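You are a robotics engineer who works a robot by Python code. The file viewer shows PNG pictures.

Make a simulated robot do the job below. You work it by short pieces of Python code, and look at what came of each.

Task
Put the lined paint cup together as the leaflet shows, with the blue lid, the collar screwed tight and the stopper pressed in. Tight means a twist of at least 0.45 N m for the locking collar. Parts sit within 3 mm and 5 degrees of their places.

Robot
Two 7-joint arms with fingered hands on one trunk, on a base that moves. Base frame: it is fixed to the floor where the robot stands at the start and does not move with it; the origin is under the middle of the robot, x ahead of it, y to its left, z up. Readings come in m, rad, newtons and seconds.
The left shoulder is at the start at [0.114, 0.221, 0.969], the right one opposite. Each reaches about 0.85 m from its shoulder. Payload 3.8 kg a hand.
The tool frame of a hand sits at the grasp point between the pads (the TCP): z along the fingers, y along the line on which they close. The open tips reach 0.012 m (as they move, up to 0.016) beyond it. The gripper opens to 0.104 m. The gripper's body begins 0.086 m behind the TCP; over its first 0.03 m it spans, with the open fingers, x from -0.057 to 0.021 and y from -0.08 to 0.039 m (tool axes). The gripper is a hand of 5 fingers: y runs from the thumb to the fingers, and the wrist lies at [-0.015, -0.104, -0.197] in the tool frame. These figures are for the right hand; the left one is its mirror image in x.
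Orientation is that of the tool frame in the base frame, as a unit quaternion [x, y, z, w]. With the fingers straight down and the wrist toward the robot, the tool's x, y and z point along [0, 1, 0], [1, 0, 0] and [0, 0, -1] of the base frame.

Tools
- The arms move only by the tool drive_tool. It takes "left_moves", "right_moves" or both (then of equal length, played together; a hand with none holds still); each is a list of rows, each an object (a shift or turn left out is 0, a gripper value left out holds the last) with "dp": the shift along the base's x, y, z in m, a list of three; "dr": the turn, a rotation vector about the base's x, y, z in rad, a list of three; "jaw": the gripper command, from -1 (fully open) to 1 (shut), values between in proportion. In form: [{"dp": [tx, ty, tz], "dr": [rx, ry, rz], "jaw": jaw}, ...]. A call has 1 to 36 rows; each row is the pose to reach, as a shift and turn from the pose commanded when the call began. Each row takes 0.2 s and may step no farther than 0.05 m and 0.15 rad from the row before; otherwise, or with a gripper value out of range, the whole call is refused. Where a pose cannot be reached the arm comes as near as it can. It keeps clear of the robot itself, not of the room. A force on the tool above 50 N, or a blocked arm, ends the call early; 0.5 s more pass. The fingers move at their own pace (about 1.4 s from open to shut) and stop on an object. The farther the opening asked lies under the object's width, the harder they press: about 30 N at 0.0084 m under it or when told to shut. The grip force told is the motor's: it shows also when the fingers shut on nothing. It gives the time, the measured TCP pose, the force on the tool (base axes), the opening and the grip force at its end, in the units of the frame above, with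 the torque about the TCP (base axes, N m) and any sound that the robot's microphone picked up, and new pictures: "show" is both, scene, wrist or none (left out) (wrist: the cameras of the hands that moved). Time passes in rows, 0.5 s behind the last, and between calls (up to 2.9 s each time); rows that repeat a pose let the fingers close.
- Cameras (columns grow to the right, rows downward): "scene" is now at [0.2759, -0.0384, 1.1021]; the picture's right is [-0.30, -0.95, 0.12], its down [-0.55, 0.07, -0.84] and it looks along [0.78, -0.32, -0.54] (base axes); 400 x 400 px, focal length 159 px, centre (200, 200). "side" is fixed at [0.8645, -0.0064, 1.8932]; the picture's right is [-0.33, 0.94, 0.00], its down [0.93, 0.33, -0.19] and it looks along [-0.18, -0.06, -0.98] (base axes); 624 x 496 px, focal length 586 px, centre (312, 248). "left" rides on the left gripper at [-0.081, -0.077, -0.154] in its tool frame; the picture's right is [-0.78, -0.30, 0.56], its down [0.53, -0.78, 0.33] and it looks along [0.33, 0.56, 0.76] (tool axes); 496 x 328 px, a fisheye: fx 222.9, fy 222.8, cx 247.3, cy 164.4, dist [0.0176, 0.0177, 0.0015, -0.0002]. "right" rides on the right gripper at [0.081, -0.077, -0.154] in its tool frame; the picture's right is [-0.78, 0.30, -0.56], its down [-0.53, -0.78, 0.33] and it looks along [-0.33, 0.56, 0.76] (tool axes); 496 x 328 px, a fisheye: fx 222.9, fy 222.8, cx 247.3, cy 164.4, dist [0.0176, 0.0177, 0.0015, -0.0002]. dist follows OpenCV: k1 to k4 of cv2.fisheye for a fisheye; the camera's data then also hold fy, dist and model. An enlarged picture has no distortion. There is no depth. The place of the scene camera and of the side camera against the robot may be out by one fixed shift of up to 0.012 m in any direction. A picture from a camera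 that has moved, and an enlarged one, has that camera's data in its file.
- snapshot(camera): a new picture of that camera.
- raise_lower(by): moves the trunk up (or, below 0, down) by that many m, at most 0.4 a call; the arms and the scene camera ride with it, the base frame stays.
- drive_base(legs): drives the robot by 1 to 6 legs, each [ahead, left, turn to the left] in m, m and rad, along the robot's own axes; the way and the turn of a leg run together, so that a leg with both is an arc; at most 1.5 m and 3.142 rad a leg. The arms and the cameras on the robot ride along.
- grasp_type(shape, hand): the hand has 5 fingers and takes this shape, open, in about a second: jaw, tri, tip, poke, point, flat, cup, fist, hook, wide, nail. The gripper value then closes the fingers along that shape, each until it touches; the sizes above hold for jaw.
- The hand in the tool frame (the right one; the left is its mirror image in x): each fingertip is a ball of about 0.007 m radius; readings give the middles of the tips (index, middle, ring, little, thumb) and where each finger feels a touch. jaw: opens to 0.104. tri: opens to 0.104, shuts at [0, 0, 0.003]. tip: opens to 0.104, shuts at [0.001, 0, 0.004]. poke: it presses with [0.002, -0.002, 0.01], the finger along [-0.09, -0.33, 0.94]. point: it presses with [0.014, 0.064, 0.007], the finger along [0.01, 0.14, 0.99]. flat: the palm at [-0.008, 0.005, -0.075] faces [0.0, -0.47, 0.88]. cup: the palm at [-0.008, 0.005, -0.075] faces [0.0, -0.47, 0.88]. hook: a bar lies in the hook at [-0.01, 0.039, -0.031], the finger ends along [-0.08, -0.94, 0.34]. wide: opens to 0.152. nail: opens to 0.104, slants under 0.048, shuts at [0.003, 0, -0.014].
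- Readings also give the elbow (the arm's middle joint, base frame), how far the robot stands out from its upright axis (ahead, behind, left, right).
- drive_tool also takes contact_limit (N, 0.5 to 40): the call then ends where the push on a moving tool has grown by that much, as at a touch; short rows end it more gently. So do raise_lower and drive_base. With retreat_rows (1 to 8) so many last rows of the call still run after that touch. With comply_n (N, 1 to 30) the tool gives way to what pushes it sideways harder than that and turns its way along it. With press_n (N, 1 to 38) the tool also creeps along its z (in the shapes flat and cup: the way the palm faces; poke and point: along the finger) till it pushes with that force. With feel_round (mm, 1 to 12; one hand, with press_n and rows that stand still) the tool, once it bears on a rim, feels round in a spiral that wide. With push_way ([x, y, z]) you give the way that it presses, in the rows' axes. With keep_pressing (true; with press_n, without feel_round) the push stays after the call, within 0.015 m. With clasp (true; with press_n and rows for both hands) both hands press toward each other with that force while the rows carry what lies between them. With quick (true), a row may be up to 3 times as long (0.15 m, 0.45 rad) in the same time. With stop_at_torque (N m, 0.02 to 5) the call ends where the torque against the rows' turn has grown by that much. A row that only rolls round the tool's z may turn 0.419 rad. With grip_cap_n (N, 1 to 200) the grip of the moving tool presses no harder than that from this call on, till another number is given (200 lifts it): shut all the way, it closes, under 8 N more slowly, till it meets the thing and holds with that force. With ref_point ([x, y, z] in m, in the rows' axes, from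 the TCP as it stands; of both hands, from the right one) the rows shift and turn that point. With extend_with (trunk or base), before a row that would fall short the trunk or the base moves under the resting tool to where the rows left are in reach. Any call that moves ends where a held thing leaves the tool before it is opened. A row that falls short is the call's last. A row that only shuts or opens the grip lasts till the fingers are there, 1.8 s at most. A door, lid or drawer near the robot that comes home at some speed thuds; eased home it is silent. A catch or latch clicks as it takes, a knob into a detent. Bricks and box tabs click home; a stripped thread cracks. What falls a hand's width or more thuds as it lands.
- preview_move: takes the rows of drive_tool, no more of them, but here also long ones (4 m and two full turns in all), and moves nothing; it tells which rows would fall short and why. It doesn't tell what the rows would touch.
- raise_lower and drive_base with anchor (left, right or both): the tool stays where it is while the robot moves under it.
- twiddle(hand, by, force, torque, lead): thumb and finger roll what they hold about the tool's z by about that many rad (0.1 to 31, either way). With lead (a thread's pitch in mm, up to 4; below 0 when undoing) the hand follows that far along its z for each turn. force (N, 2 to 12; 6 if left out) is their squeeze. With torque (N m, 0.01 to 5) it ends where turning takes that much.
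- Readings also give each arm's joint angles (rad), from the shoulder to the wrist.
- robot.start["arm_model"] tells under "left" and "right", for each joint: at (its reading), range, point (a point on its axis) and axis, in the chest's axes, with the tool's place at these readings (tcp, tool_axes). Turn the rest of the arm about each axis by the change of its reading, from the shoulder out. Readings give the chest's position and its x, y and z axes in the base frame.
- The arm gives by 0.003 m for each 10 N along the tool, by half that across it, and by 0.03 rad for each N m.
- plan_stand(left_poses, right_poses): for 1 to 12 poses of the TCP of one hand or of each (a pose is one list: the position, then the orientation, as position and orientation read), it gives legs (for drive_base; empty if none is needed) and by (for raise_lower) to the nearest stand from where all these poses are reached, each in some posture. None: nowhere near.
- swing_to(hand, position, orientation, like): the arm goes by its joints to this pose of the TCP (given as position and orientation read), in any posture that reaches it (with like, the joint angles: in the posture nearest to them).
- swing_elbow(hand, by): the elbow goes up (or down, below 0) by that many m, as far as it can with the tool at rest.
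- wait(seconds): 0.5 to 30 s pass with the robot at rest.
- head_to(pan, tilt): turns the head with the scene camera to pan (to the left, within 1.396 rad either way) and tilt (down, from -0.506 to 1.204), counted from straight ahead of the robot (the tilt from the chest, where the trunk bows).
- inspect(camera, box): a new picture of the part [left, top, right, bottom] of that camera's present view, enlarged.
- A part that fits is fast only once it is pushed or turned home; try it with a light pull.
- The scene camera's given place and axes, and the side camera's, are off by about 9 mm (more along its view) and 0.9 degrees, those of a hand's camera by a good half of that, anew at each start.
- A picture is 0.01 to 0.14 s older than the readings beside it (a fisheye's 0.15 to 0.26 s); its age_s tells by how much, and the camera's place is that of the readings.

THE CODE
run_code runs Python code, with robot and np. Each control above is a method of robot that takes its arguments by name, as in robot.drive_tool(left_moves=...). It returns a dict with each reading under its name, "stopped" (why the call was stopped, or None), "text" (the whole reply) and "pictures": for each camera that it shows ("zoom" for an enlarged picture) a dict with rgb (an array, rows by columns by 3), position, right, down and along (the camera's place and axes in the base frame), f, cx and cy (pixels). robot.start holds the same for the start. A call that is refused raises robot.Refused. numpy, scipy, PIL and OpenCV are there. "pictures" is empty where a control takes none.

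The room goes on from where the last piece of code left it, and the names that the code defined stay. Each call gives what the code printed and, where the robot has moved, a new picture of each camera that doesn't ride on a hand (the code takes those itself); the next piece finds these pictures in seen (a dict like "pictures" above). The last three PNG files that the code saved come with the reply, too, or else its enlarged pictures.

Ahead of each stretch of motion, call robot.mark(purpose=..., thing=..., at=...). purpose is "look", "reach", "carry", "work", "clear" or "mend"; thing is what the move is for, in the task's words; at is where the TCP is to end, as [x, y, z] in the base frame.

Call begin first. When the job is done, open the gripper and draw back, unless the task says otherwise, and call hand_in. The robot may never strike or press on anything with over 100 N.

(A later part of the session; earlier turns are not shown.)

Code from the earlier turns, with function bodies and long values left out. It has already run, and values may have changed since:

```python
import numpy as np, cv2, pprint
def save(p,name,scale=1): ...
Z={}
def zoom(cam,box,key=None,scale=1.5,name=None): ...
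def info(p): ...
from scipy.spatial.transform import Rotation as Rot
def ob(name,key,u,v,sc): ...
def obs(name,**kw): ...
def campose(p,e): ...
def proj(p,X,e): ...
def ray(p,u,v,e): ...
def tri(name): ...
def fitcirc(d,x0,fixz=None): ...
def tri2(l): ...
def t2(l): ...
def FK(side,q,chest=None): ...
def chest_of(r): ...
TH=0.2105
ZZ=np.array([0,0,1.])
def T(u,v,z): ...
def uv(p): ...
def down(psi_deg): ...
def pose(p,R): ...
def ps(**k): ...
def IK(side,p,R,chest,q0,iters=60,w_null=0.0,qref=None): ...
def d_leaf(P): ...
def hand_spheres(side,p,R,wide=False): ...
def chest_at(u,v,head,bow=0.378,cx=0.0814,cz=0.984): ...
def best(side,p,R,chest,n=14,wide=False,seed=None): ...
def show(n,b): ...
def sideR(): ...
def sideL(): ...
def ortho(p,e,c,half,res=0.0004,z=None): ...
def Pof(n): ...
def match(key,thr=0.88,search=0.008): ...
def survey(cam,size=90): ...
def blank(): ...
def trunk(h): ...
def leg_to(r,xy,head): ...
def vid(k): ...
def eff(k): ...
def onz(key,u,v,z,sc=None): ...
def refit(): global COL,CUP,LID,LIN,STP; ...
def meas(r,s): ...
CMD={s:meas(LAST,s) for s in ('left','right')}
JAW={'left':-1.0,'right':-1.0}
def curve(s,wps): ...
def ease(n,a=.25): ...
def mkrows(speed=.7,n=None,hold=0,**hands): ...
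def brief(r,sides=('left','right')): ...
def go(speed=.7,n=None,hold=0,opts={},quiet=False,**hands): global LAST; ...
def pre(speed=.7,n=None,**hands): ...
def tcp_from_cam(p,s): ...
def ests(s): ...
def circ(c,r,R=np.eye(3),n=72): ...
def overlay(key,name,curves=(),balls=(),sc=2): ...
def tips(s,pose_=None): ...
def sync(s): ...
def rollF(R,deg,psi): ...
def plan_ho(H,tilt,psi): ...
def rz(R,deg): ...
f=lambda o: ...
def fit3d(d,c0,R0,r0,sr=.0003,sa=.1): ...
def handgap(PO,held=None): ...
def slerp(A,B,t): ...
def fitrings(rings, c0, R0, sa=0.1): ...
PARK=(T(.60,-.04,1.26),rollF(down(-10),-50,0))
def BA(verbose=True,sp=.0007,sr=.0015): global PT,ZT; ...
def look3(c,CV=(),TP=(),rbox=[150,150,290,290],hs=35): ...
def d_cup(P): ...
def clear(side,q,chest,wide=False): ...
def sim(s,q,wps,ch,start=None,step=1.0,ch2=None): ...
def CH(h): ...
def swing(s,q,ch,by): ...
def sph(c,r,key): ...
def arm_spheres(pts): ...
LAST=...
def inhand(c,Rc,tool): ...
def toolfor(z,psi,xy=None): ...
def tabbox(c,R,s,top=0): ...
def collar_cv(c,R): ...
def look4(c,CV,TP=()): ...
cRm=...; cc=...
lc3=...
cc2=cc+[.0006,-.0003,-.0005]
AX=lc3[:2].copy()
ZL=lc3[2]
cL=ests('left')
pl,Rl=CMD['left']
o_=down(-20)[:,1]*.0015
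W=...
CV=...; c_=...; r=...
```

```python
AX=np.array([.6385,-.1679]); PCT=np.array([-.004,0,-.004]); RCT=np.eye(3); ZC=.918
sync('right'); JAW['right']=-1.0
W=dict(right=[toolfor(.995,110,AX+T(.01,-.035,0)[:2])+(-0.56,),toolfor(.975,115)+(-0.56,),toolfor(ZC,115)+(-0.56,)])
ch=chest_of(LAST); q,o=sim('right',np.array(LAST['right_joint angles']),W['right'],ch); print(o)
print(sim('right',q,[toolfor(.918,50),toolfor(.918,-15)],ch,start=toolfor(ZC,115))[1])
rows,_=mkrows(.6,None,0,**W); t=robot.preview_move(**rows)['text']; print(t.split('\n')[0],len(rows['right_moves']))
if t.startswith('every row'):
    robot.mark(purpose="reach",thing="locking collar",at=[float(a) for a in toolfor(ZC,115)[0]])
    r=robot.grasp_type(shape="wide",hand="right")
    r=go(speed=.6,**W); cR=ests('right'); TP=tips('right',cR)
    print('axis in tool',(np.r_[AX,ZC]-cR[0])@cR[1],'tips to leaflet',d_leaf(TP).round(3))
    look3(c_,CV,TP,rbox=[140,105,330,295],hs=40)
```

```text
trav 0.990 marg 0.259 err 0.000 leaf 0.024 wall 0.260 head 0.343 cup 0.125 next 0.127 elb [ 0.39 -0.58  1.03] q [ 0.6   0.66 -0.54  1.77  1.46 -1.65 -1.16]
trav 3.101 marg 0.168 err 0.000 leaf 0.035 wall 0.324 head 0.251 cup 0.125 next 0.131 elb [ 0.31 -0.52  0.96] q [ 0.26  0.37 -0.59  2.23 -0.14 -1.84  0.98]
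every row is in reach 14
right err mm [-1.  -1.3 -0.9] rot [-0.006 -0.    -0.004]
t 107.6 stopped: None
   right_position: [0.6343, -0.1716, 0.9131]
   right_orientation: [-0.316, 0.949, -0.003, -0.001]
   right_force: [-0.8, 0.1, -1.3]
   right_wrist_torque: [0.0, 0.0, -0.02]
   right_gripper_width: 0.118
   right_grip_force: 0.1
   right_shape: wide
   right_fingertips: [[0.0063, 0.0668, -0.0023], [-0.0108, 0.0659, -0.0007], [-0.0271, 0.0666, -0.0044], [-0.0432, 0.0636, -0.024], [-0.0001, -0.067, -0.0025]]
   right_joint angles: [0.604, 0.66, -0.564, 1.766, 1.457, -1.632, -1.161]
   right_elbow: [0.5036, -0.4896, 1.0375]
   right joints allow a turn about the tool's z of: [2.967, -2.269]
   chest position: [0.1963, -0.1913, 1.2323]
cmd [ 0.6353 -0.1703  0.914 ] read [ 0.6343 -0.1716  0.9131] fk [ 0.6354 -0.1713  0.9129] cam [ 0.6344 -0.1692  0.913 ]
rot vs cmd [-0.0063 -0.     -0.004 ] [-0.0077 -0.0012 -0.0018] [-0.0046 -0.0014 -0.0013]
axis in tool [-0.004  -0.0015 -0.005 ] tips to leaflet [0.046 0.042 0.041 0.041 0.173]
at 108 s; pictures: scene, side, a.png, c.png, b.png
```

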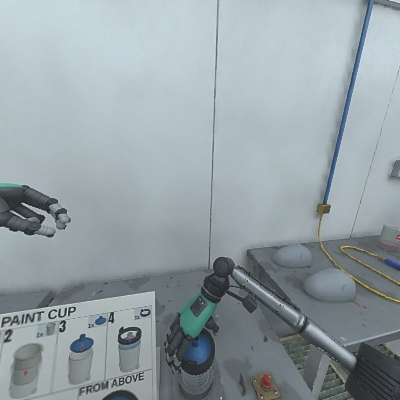

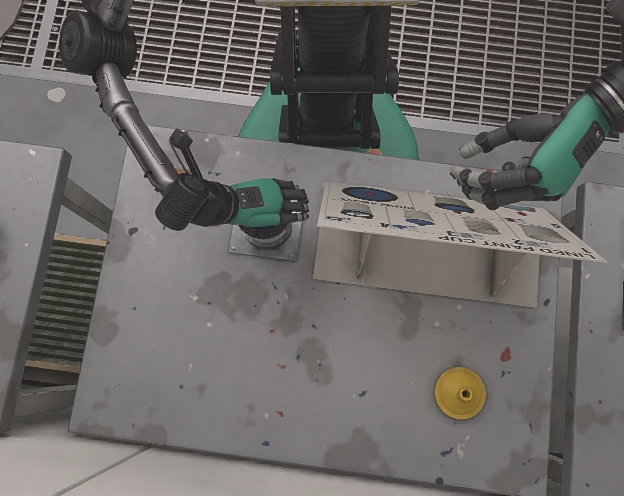

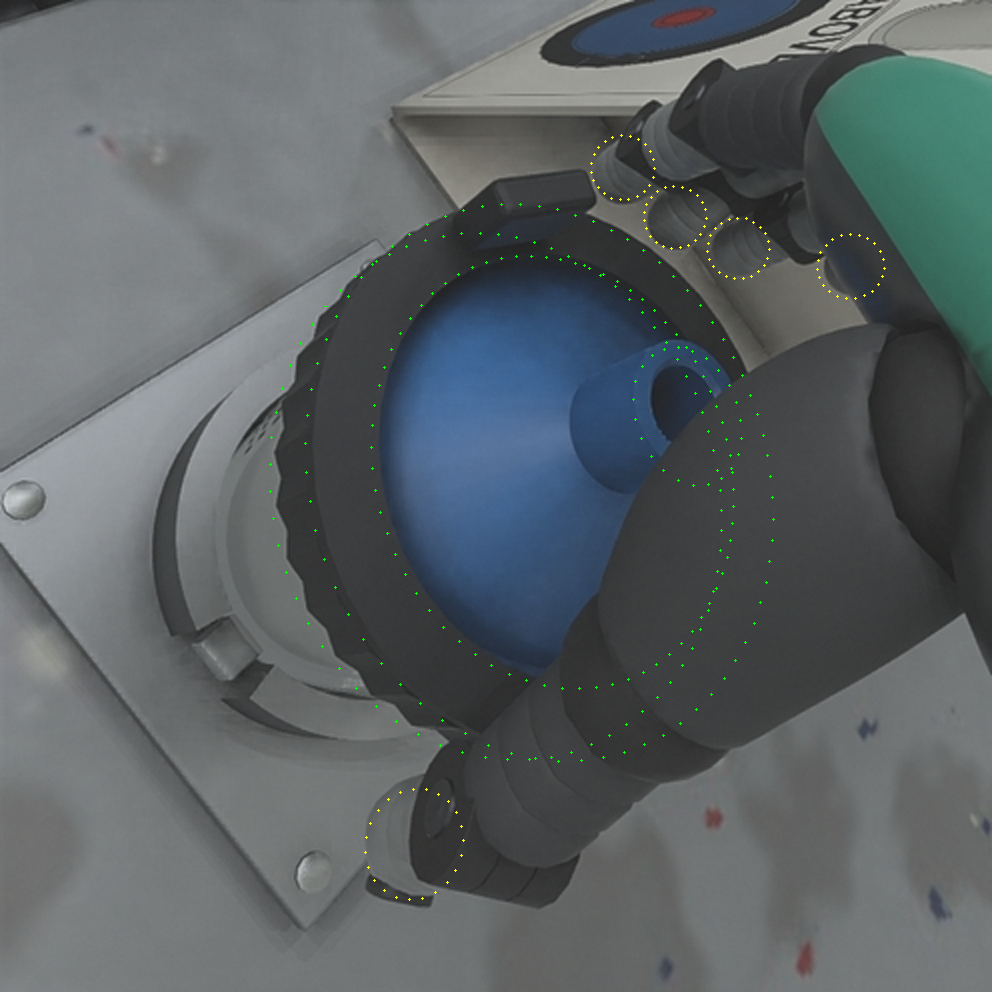

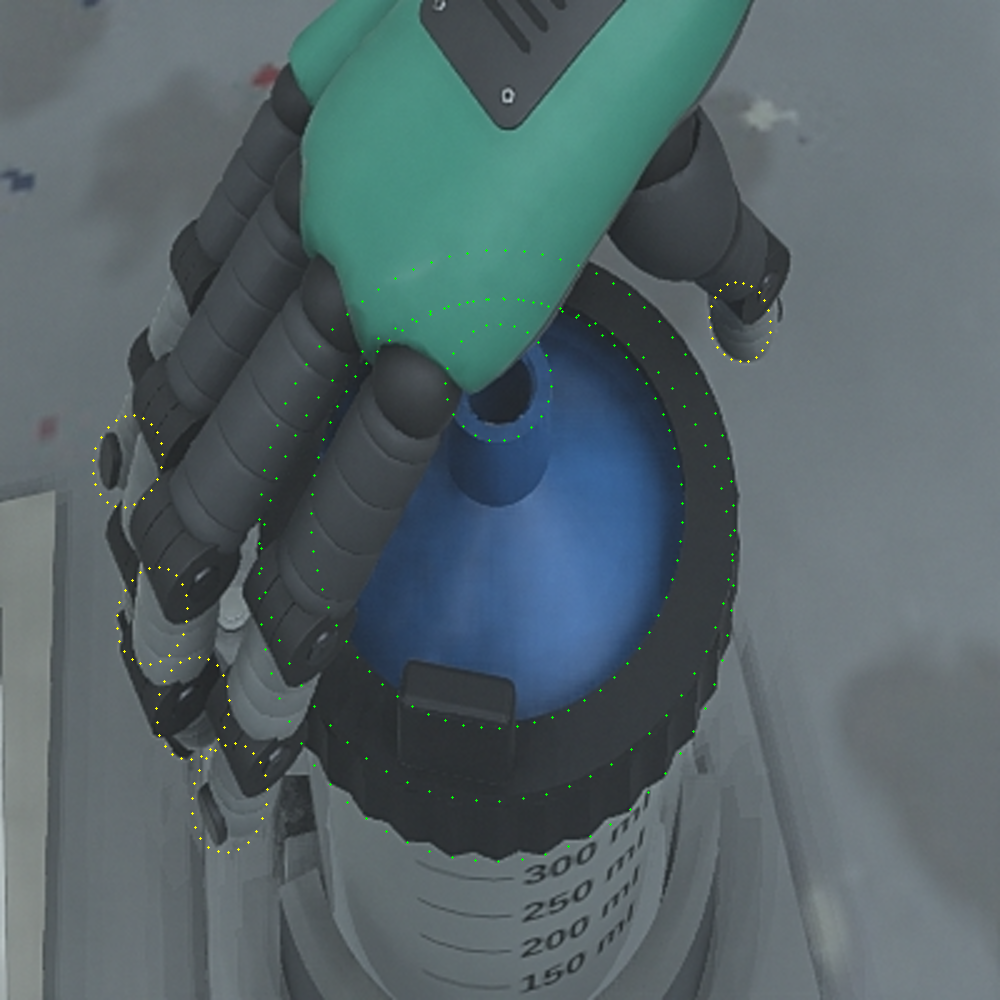

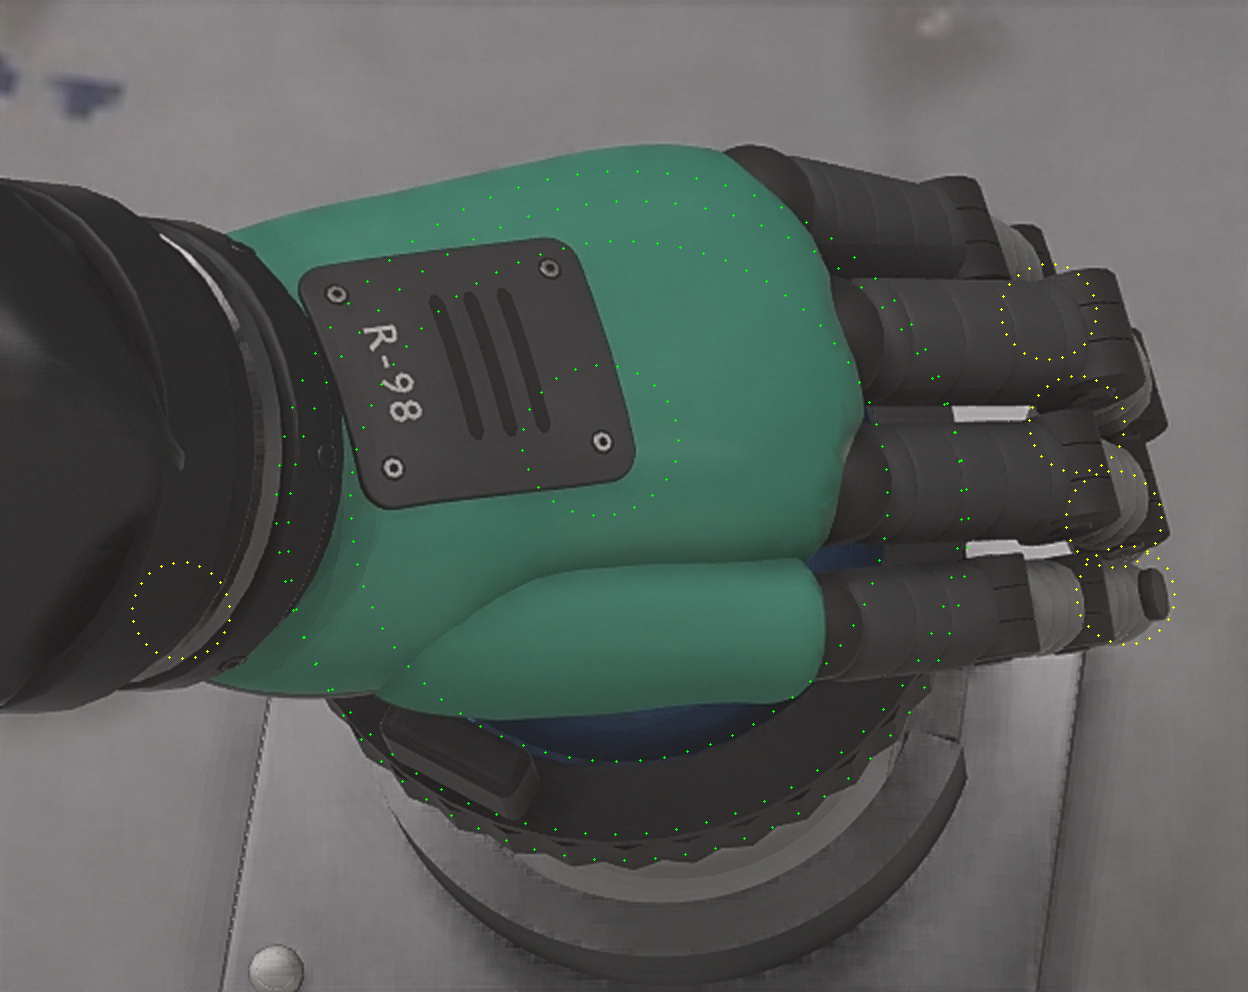

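```python
import inspect as _i
c=np.r_[AX,0.918]
cp=ests('right')
look3(c,[circ(c,.0499,np.eye(3))],[])
```

```text
cmd [ 0.6353 -0.1703  0.914 ] read [ 0.6343 -0.1716  0.9131] fk [ 0.6354 -0.1713  0.9129] cam [ 0.6344 -0.1692  0.913 ]
rot vs cmd [-0.0063 -0.     -0.004 ] [-0.0077 -0.0012 -0.0018] [-0.0046 -0.0014 -0.0013]
at 108 s; pictures: a.png, c.png, b.png
```

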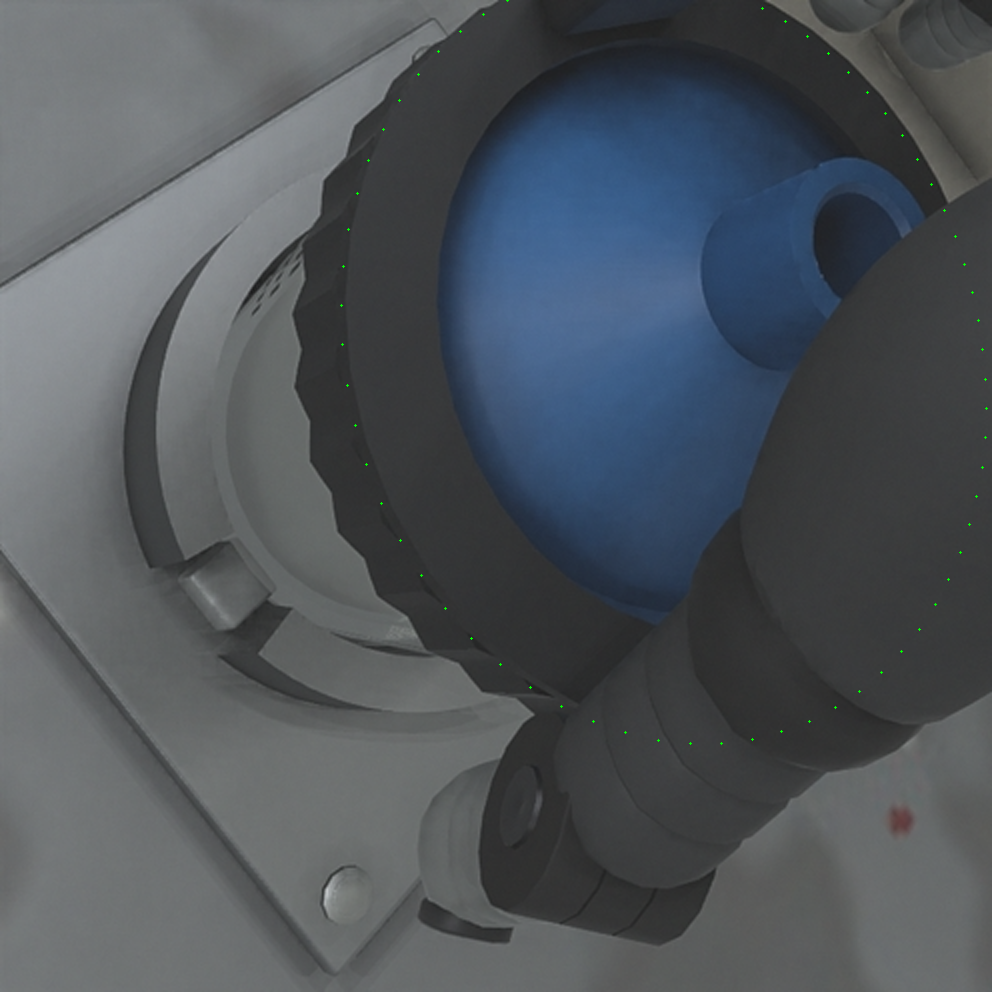

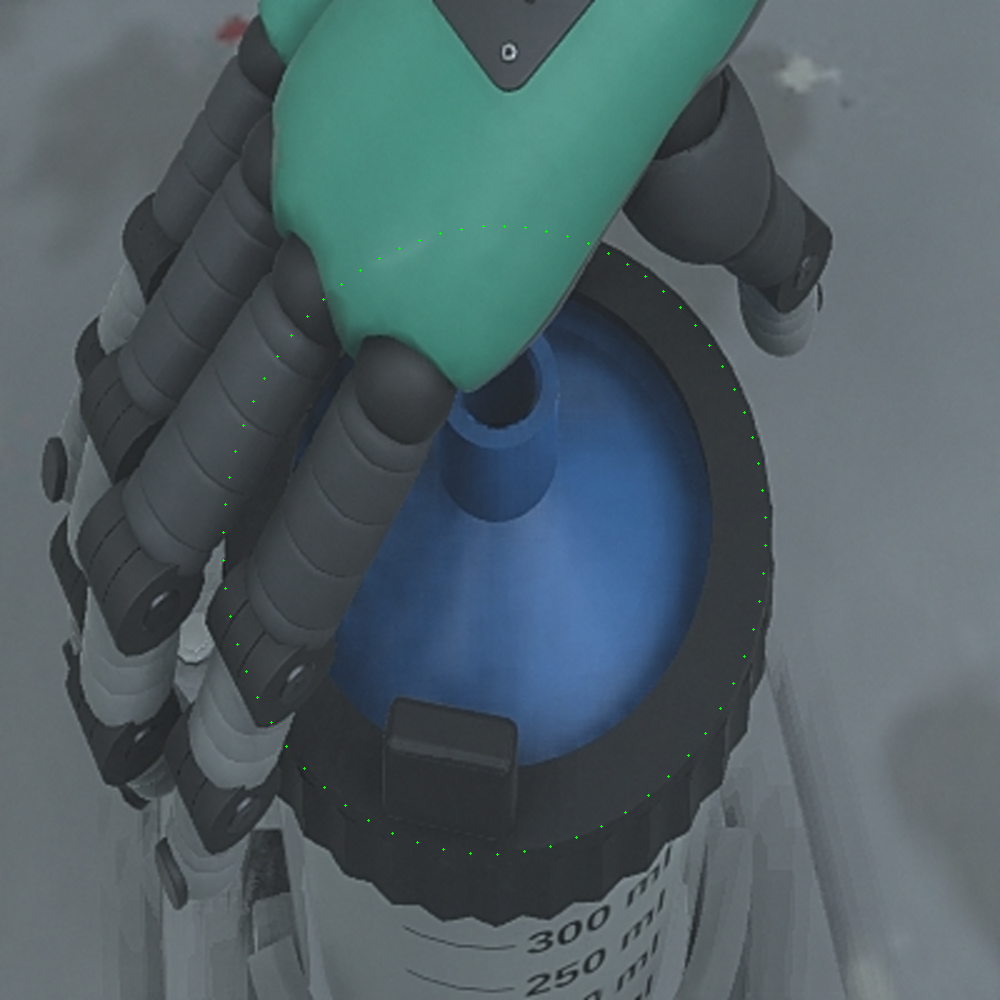

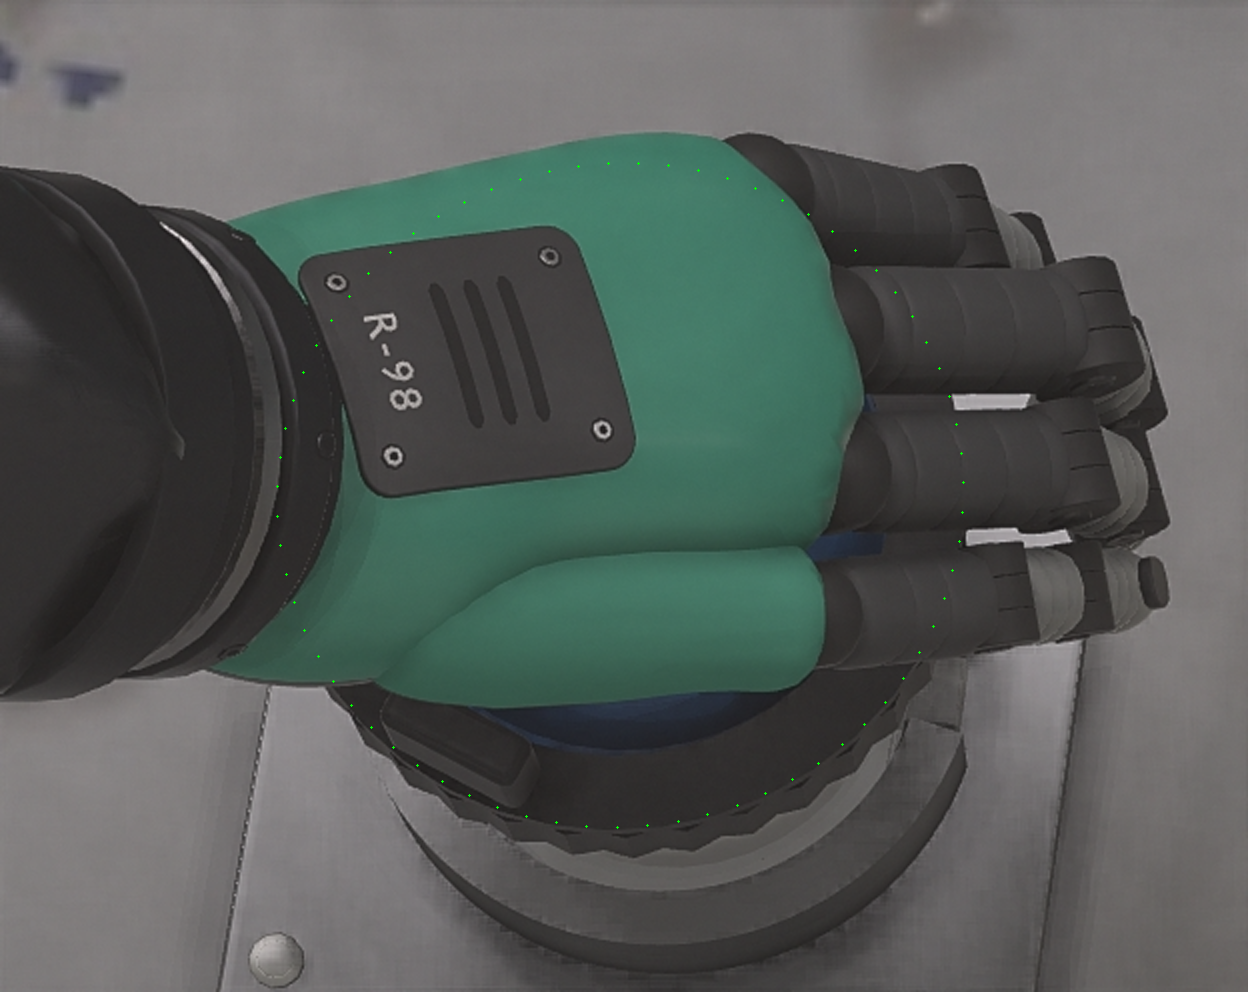

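```python
p,R=toolfor(0.916,115)
p=p+np.array([0.0003,0.0004,0.0005])
robot.mark(purpose='reach',thing='locking collar',at=[float(a) for a in p])
d=[float(a) for a in p-CMD['right'][0]]
rows=[{'dp':d,'dr':[0,0,0],'jaw':-0.56},{'dp':d,'dr':[0,0,0],'jaw':1.0}]
r=robot.drive_tool(right_moves=rows,grip_cap_n=22); LAST=r; CMD['right']=(p,R); JAW['right']=1.0
brief(r,('right',))
cp=ests('right')
look3(c,[circ(c,.0499,np.eye(3))],[])
```

```text
t 109.0 stopped: None
   right_position: [0.6346, -0.1717, 0.9129]
   right_orientation: [-0.317, 0.949, -0.003, 0.001]
   right_force: [-0.2, -1.3, 2.1]
   right_wrist_torque: [-0.15, -0.08, 0.0]
   right_gripper_width: 0.099
   right_grip_force: 21.6
   right_shape: wide
   right_fingertips: [[0.0064, 0.058, 0.0027], [-0.0111, 0.0558, 0.0037], [-0.0267, 0.0531, 0.0006], [-0.043, 0.0518, -0.0173], [-0.0007, -0.058, 0.0025]]
   right_touch: [[0.0057, 0.0493, -0.0064], [-0.0107, 0.0514, 0.004], -, -, [0.0009, -0.0499, -0.0054]]
   right_joint angles: [0.606, 0.66, -0.564, 1.765, 1.456, -1.632, -1.161]
   right_elbow: [0.5036, -0.4896, 1.0375]
   right joints allow a turn about the tool's z of: [2.967, -2.269]
   chest position: [0.1962, -0.1914, 1.2323]
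cmd [ 0.6356 -0.1699  0.9125] read [ 0.6346 -0.1717  0.9129] fk [ 0.6363 -0.1714  0.9135] cam [ 0.6357 -0.1706  0.914 ]
rot vs cmd [-0.0051 -0.0038 -0.0021] [-0.0078 -0.0035 -0.0028] [-0.0074 -0.0024 -0.0022]
at 109 s; pictures: scene, side, a.png, c.png, b.png
```

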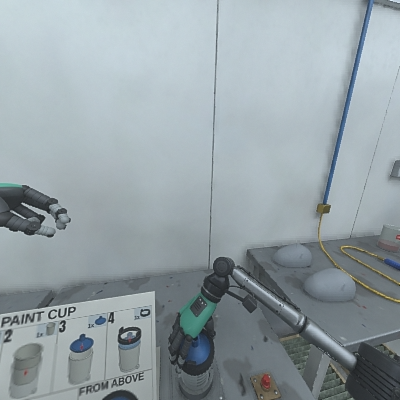

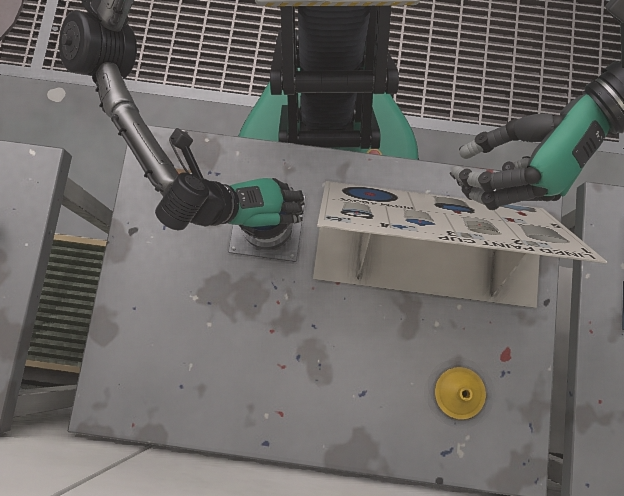

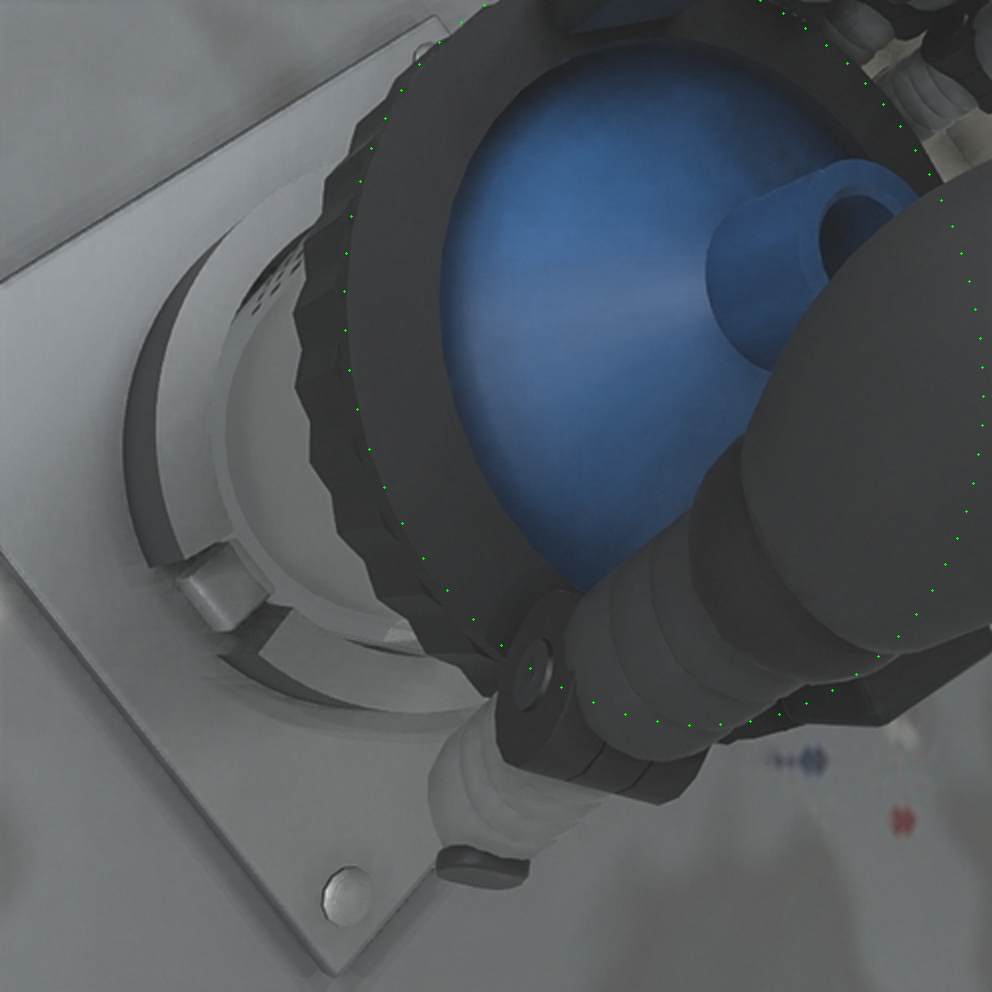

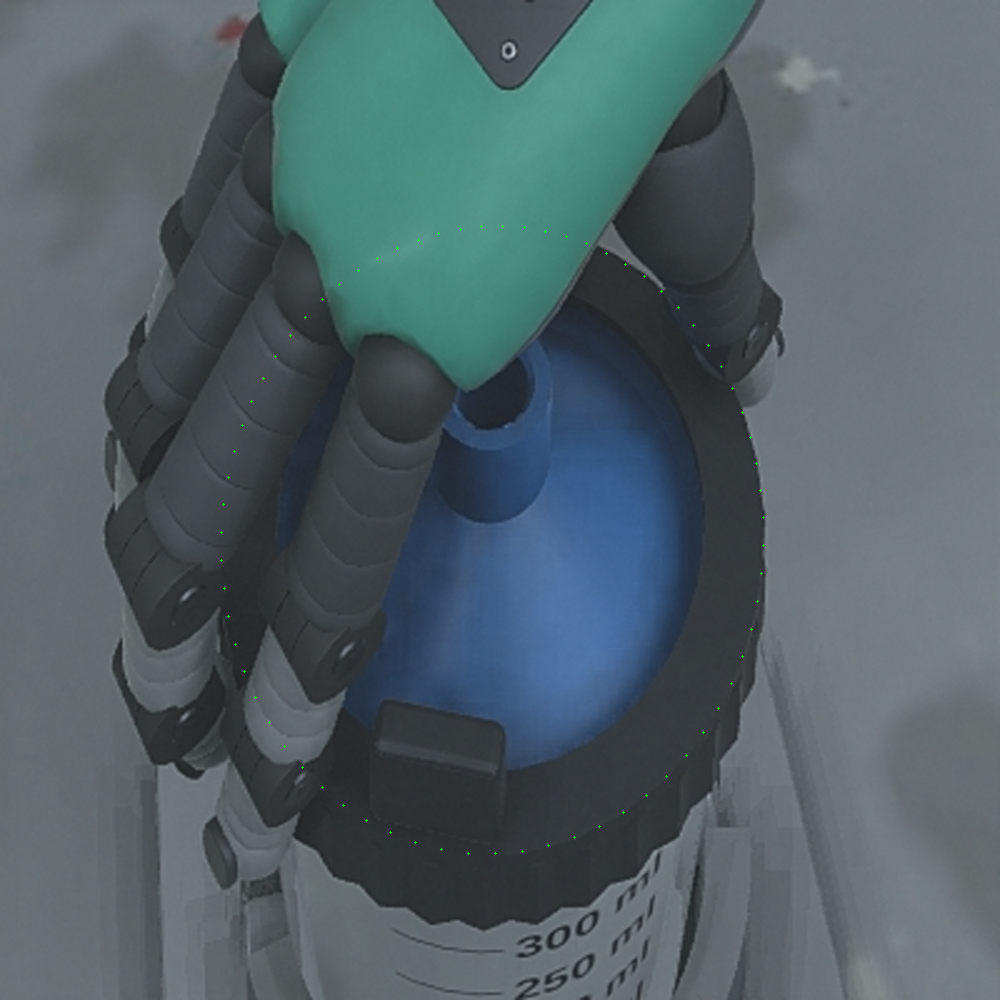

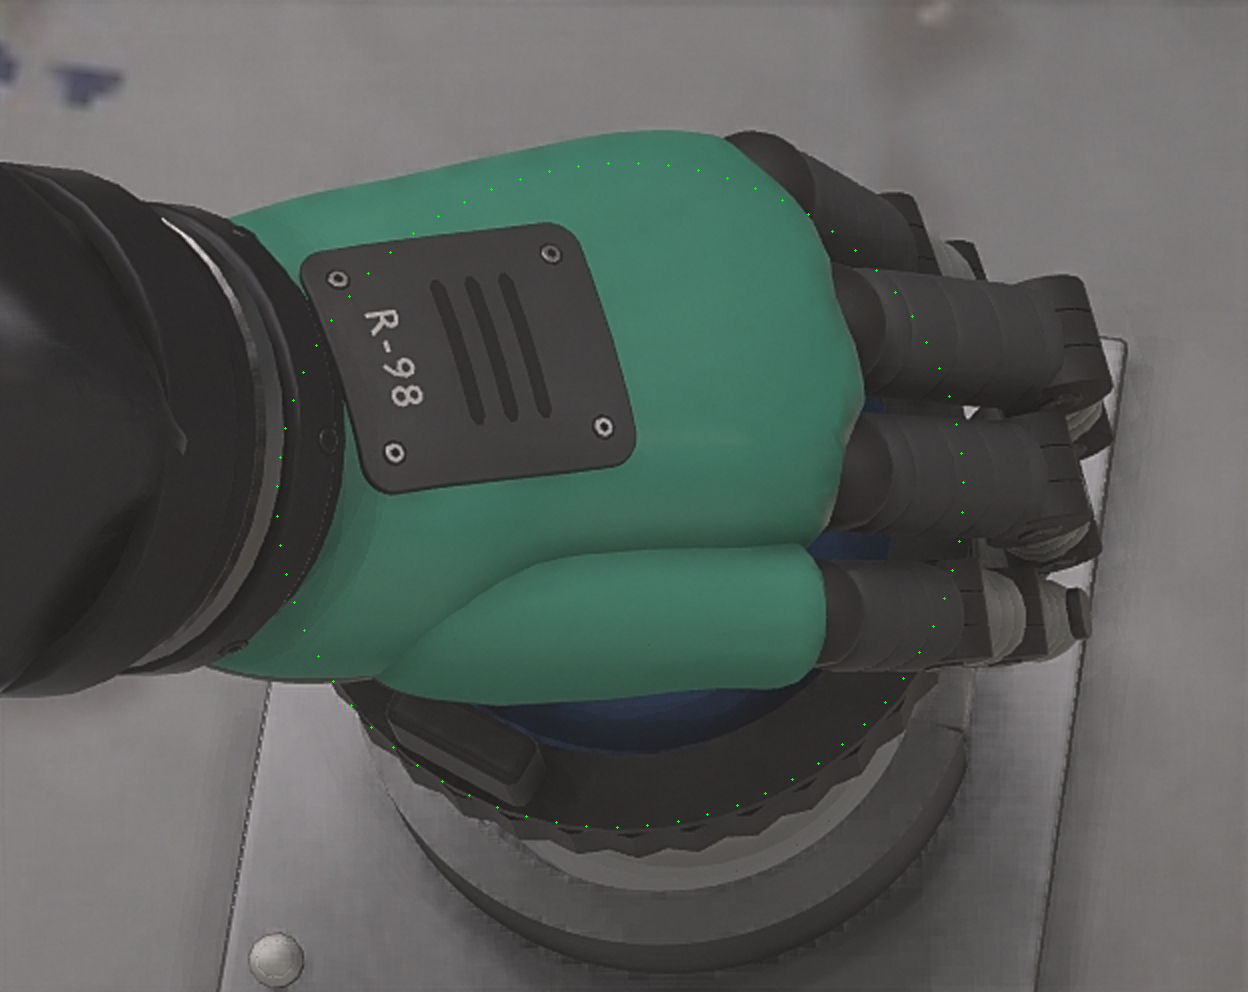

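```python
def screw(deg,n,stop,press=4,ax=(-0.0041,0.0003),**k):
    global LAST
    p0,R0=CMD['right']; ref=R0@np.array([ax[0],ax[1],0])
    x=ease(n); rows=[{'dp':[0,0,0],'dr':[0,0,-float(np.radians(deg)*a)],'jaw':1.0} for a in x]
    o=dict(press_n=press,push_way=[0,0,-1]) if press else {}
    r=robot.drive_tool(right_moves=rows,ref_point=[float(a) for a in ref],stop_at_torque=stop,**o,**k); LAST=r
    sync('right'); brief(r,('right',)); print('psi',psi_of(CMD['right'][1]),CMD['right'][0]); return r
def psi_of(R): return np.degrees(np.arctan2(R[1,1],R[0,1])-TH)
print(np.diff(np.r_[0,ease(20)]).max()*np.radians(130))
robot.mark(purpose='work',thing='locking collar',at=[float(a) for a in toolfor(0.915,-15)[0]])
r=screw(130,20,0.5)
look3(c,[circ(c,.0499,np.eye(3))],[])
```

```text
0.14405892238683368
t 113.6 stopped: None
   right_position: [0.6376, -0.1625, 0.912]
   right_orientation: [0.723, 0.691, 0.002, -0.003]
   right_force: [0.3, 0.8, 4.4]
   right_wrist_torque: [-0.05, 0.05, 0.07]
   right_gripper_width: 0.0943
   right_grip_force: 22.2
   right_shape: wide
   right_fingertips: [[0.004, 0.0551, 0.0042], [-0.0122, 0.0553, 0.0038], [-0.0276, 0.0501, 0.0009], [-0.0429, 0.0493, -0.0158], [0.0002, -0.0565, 0.0027]]
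   right_touch: [[0.0054, 0.05, -0.0047], [-0.0118, 0.0498, 0.0039], [-0.0264, 0.0463, 0.0001], -, [0.0012, -0.0499, -0.0057]]
   right_joint angles: [0.243, 0.36, -0.588, 2.224, -0.148, -1.817, 0.979]
   right_elbow: [0.4089, -0.4398, 0.9574]
   right joints allow a turn about the tool's z of: [0.698, -4.538]
   chest position: [0.1961, -0.1913, 1.2323]
psi -14.671492162308908 [ 0.6378 -0.1634  0.9126]
at 114 s; pictures: scene, side, a.png, c.png, b.png
```

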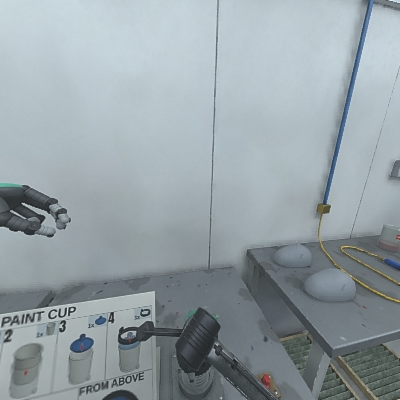

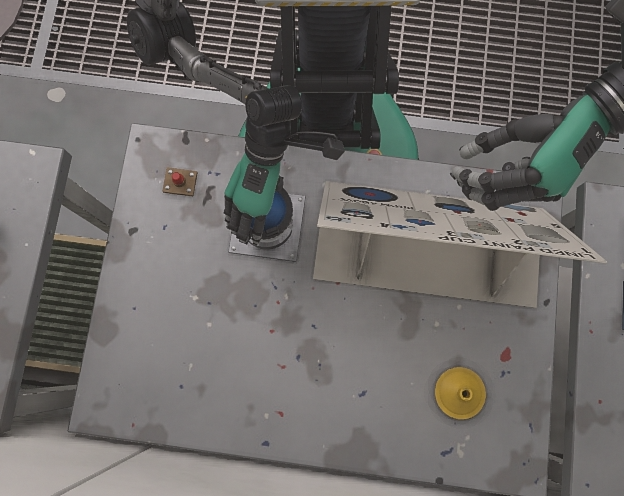

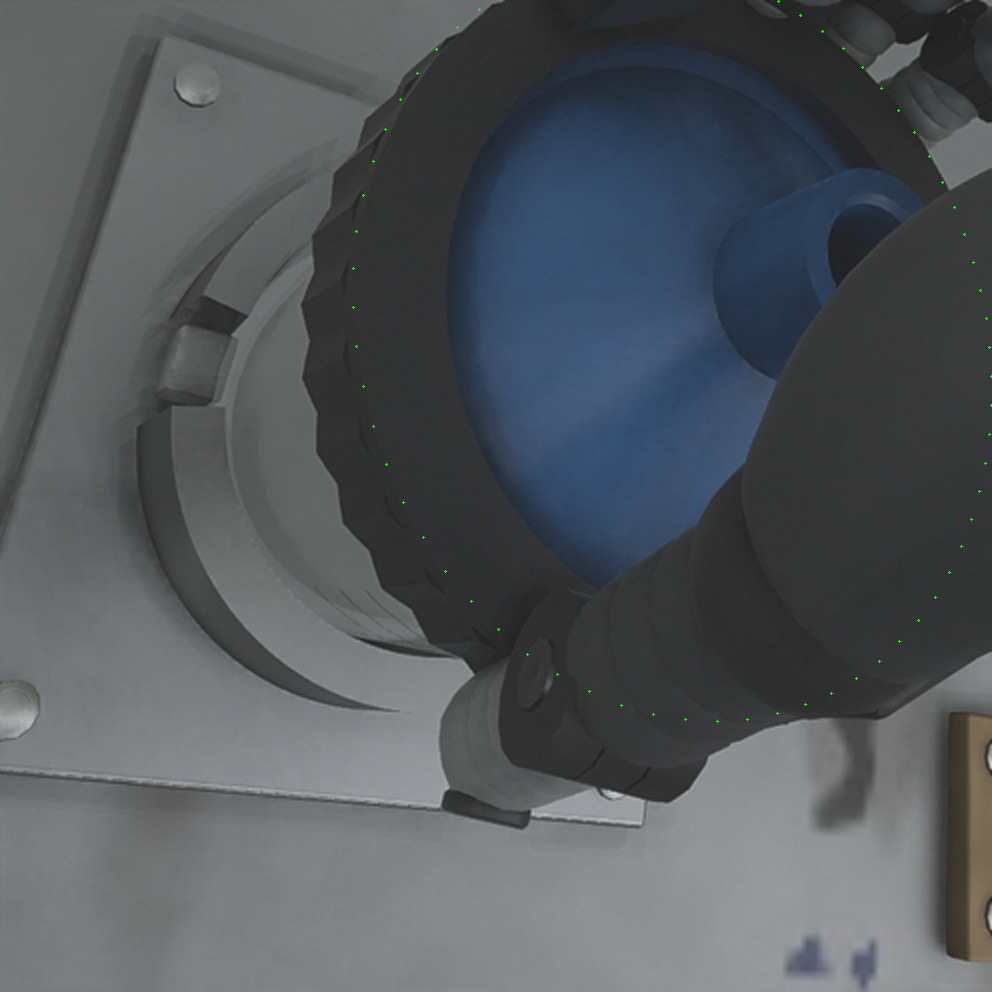

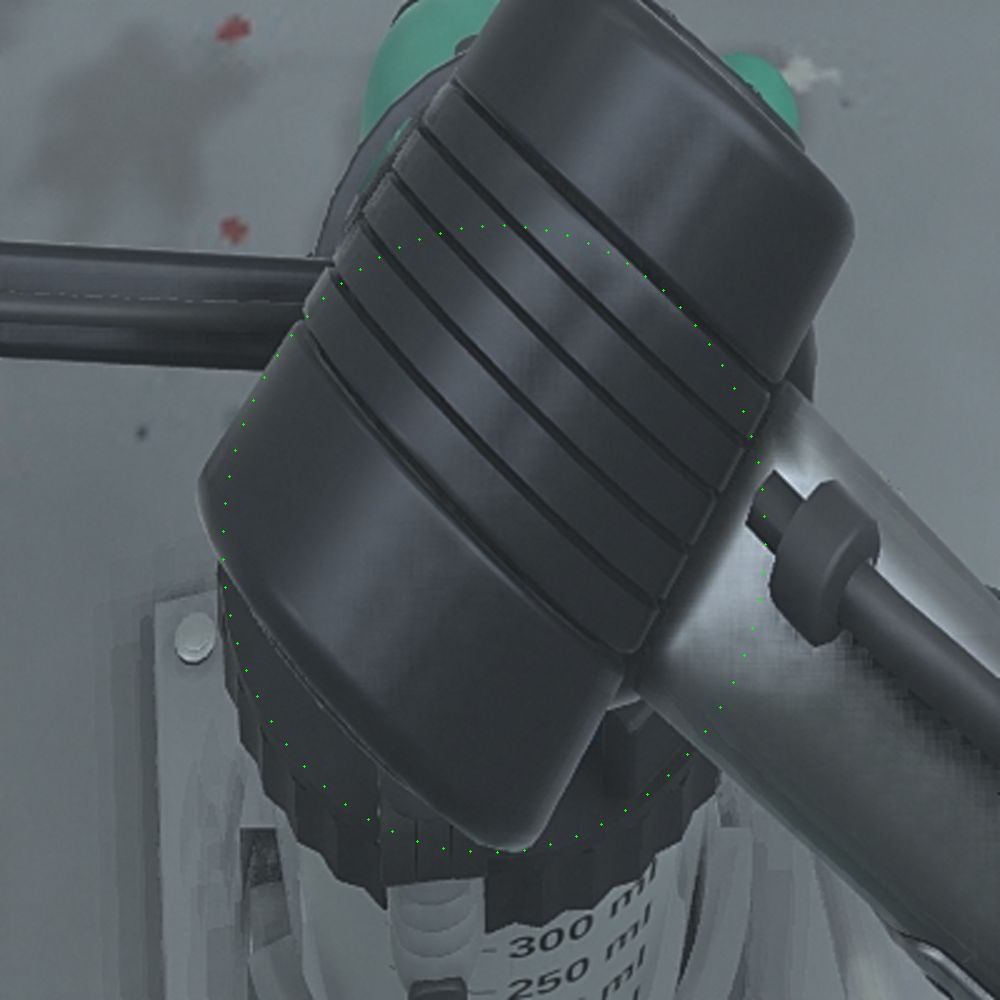

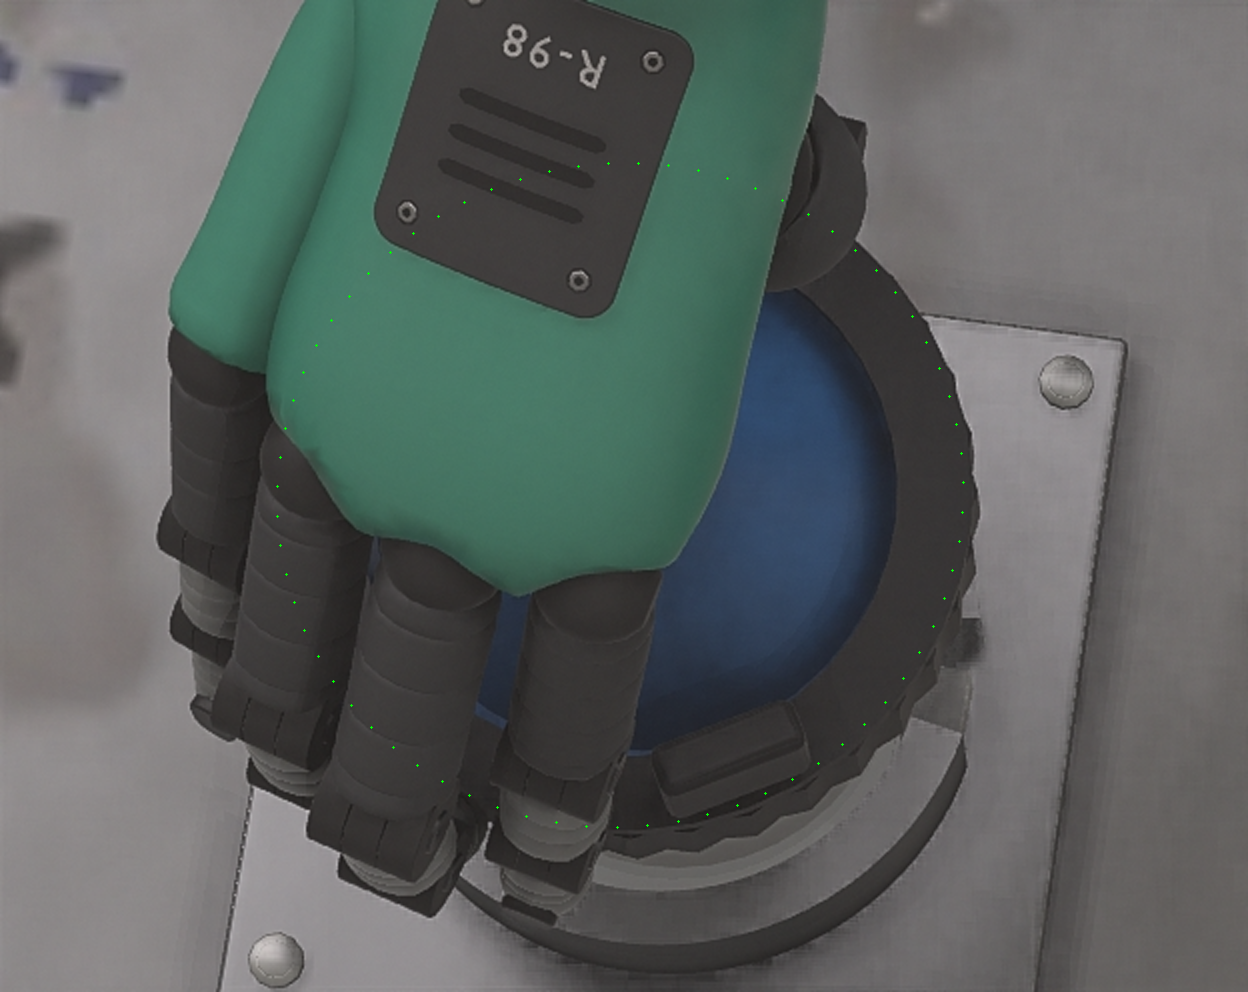

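```python
AXH=CMD['right'][0][:2]+(CMD['right'][1]@np.array([-0.0041,0.0003,0]))[:2]; print('axis from hand',AXH,AX)
def regrip(psi1,z,jo=-0.63,cap=20,lift=0.003):
    global LAST
    p0,R0=CMD['right']; ps0=psi_of(R0)
    n=max(4,int(np.ceil(np.radians(psi1-ps0)*1.27/0.146))); x=ease(n)
    pe,Re=toolfor(z,psi1,AXS); ps,Rs=toolfor(z,ps0,AXS)
    rows=[{'dp':[0,0,0],'dr':[0,0,0],'jaw':jo}]
    for a in x:
        p,R=toolfor(z,ps0+(psi1-ps0)*a,AXS); p=p+(p0-ps)*max(0,1-4*a)+ZZ*lift*np.sin(np.pi*a)
        rows.append({'dp':[float(v) for v in p-p0],'dr':[float(v) for v in Rot.from_matrix(R@R0.T).as_rotvec()],'jaw':jo})
    rows.append(dict(rows[-1])); rows.append(dict(rows[-1],jaw=1.0))
    pv=robot.preview_move(right_moves=rows); print(pv['text'][:300])
    return rows,(pe,Re)
AXS=AX+np.array([0.0002,0.0003])
rows,PE=regrip(115,0.9155)
robot.mark(purpose='reach',thing='locking collar',at=[float(a) for a in PE[0]])
r=robot.drive_tool(right_moves=rows,grip_cap_n=20); LAST=r; CMD['right']=PE
brief(r,('right',)); ests('right')
look3(c,[circ(c,.0499,np.eye(3))],[])
```

```text
axis from hand [ 0.638  -0.1675] [ 0.6385 -0.1679]
every row is in reach
right fingertips at the last pose, as now bent (base frame): [[0.598, -0.129, 0.906], [0.612, -0.119, 0.906], [0.627, -0.114, 0.909], [0.64, -0.105, 0.926], [0.669, -0.215, 0.907]]
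t 121.3 stopped: None
   right_position: [0.6364, -0.1713, 0.9099]
   right_orientation: [-0.316, 0.949, 0.001, 0.002]
   right_force: [1.4, -1.9, 1.1]
   right_mean force: [0.12, -0.35, 0.23]
   right_wrist_torque: [-0.1, -0.08, 0.06]
   right_gripper_width: 0.098
   right_grip_force: 20.0
   right_shape: wide
   right_fingertips: [[0.0062, 0.0577, 0.0019], [-0.0115, 0.0574, 0.0042], [-0.0275, 0.0529, -0.0002], [-0.0432, 0.0519, -0.0167], [0.0011, -0.0536, 0.0034]]
   right_touch: [[0.0056, 0.0517, -0.0068], [-0.0112, 0.0519, 0.0043], [-0.0247, 0.0481, -0.0004], -, [0.0012, -0.047, -0.0089]]
   right_joint angles: [0.609, 0.681, -0.585, 1.763, 1.477, -1.599, -1.173]
   right_elbow: [0.505, -0.4979, 1.0372]
   right joints allow a turn about the tool's z of: [2.967, -2.269]
   chest position: [0.1964, -0.1917, 1.2323]
cmd [ 0.6355 -0.17    0.9115] read [ 0.6364 -0.1713  0.9099] fk [ 0.6364 -0.1716  0.9099] cam [ 0.636  -0.1713  0.9103]
rot vs cmd [ 0.0032 -0.0032 -0.004 ] [ 0.0044 -0.003  -0.0041] [ 0.0036 -0.0052 -0.0036]
at 121 s; pictures: scene, side, a.png, c.png, b.png
```

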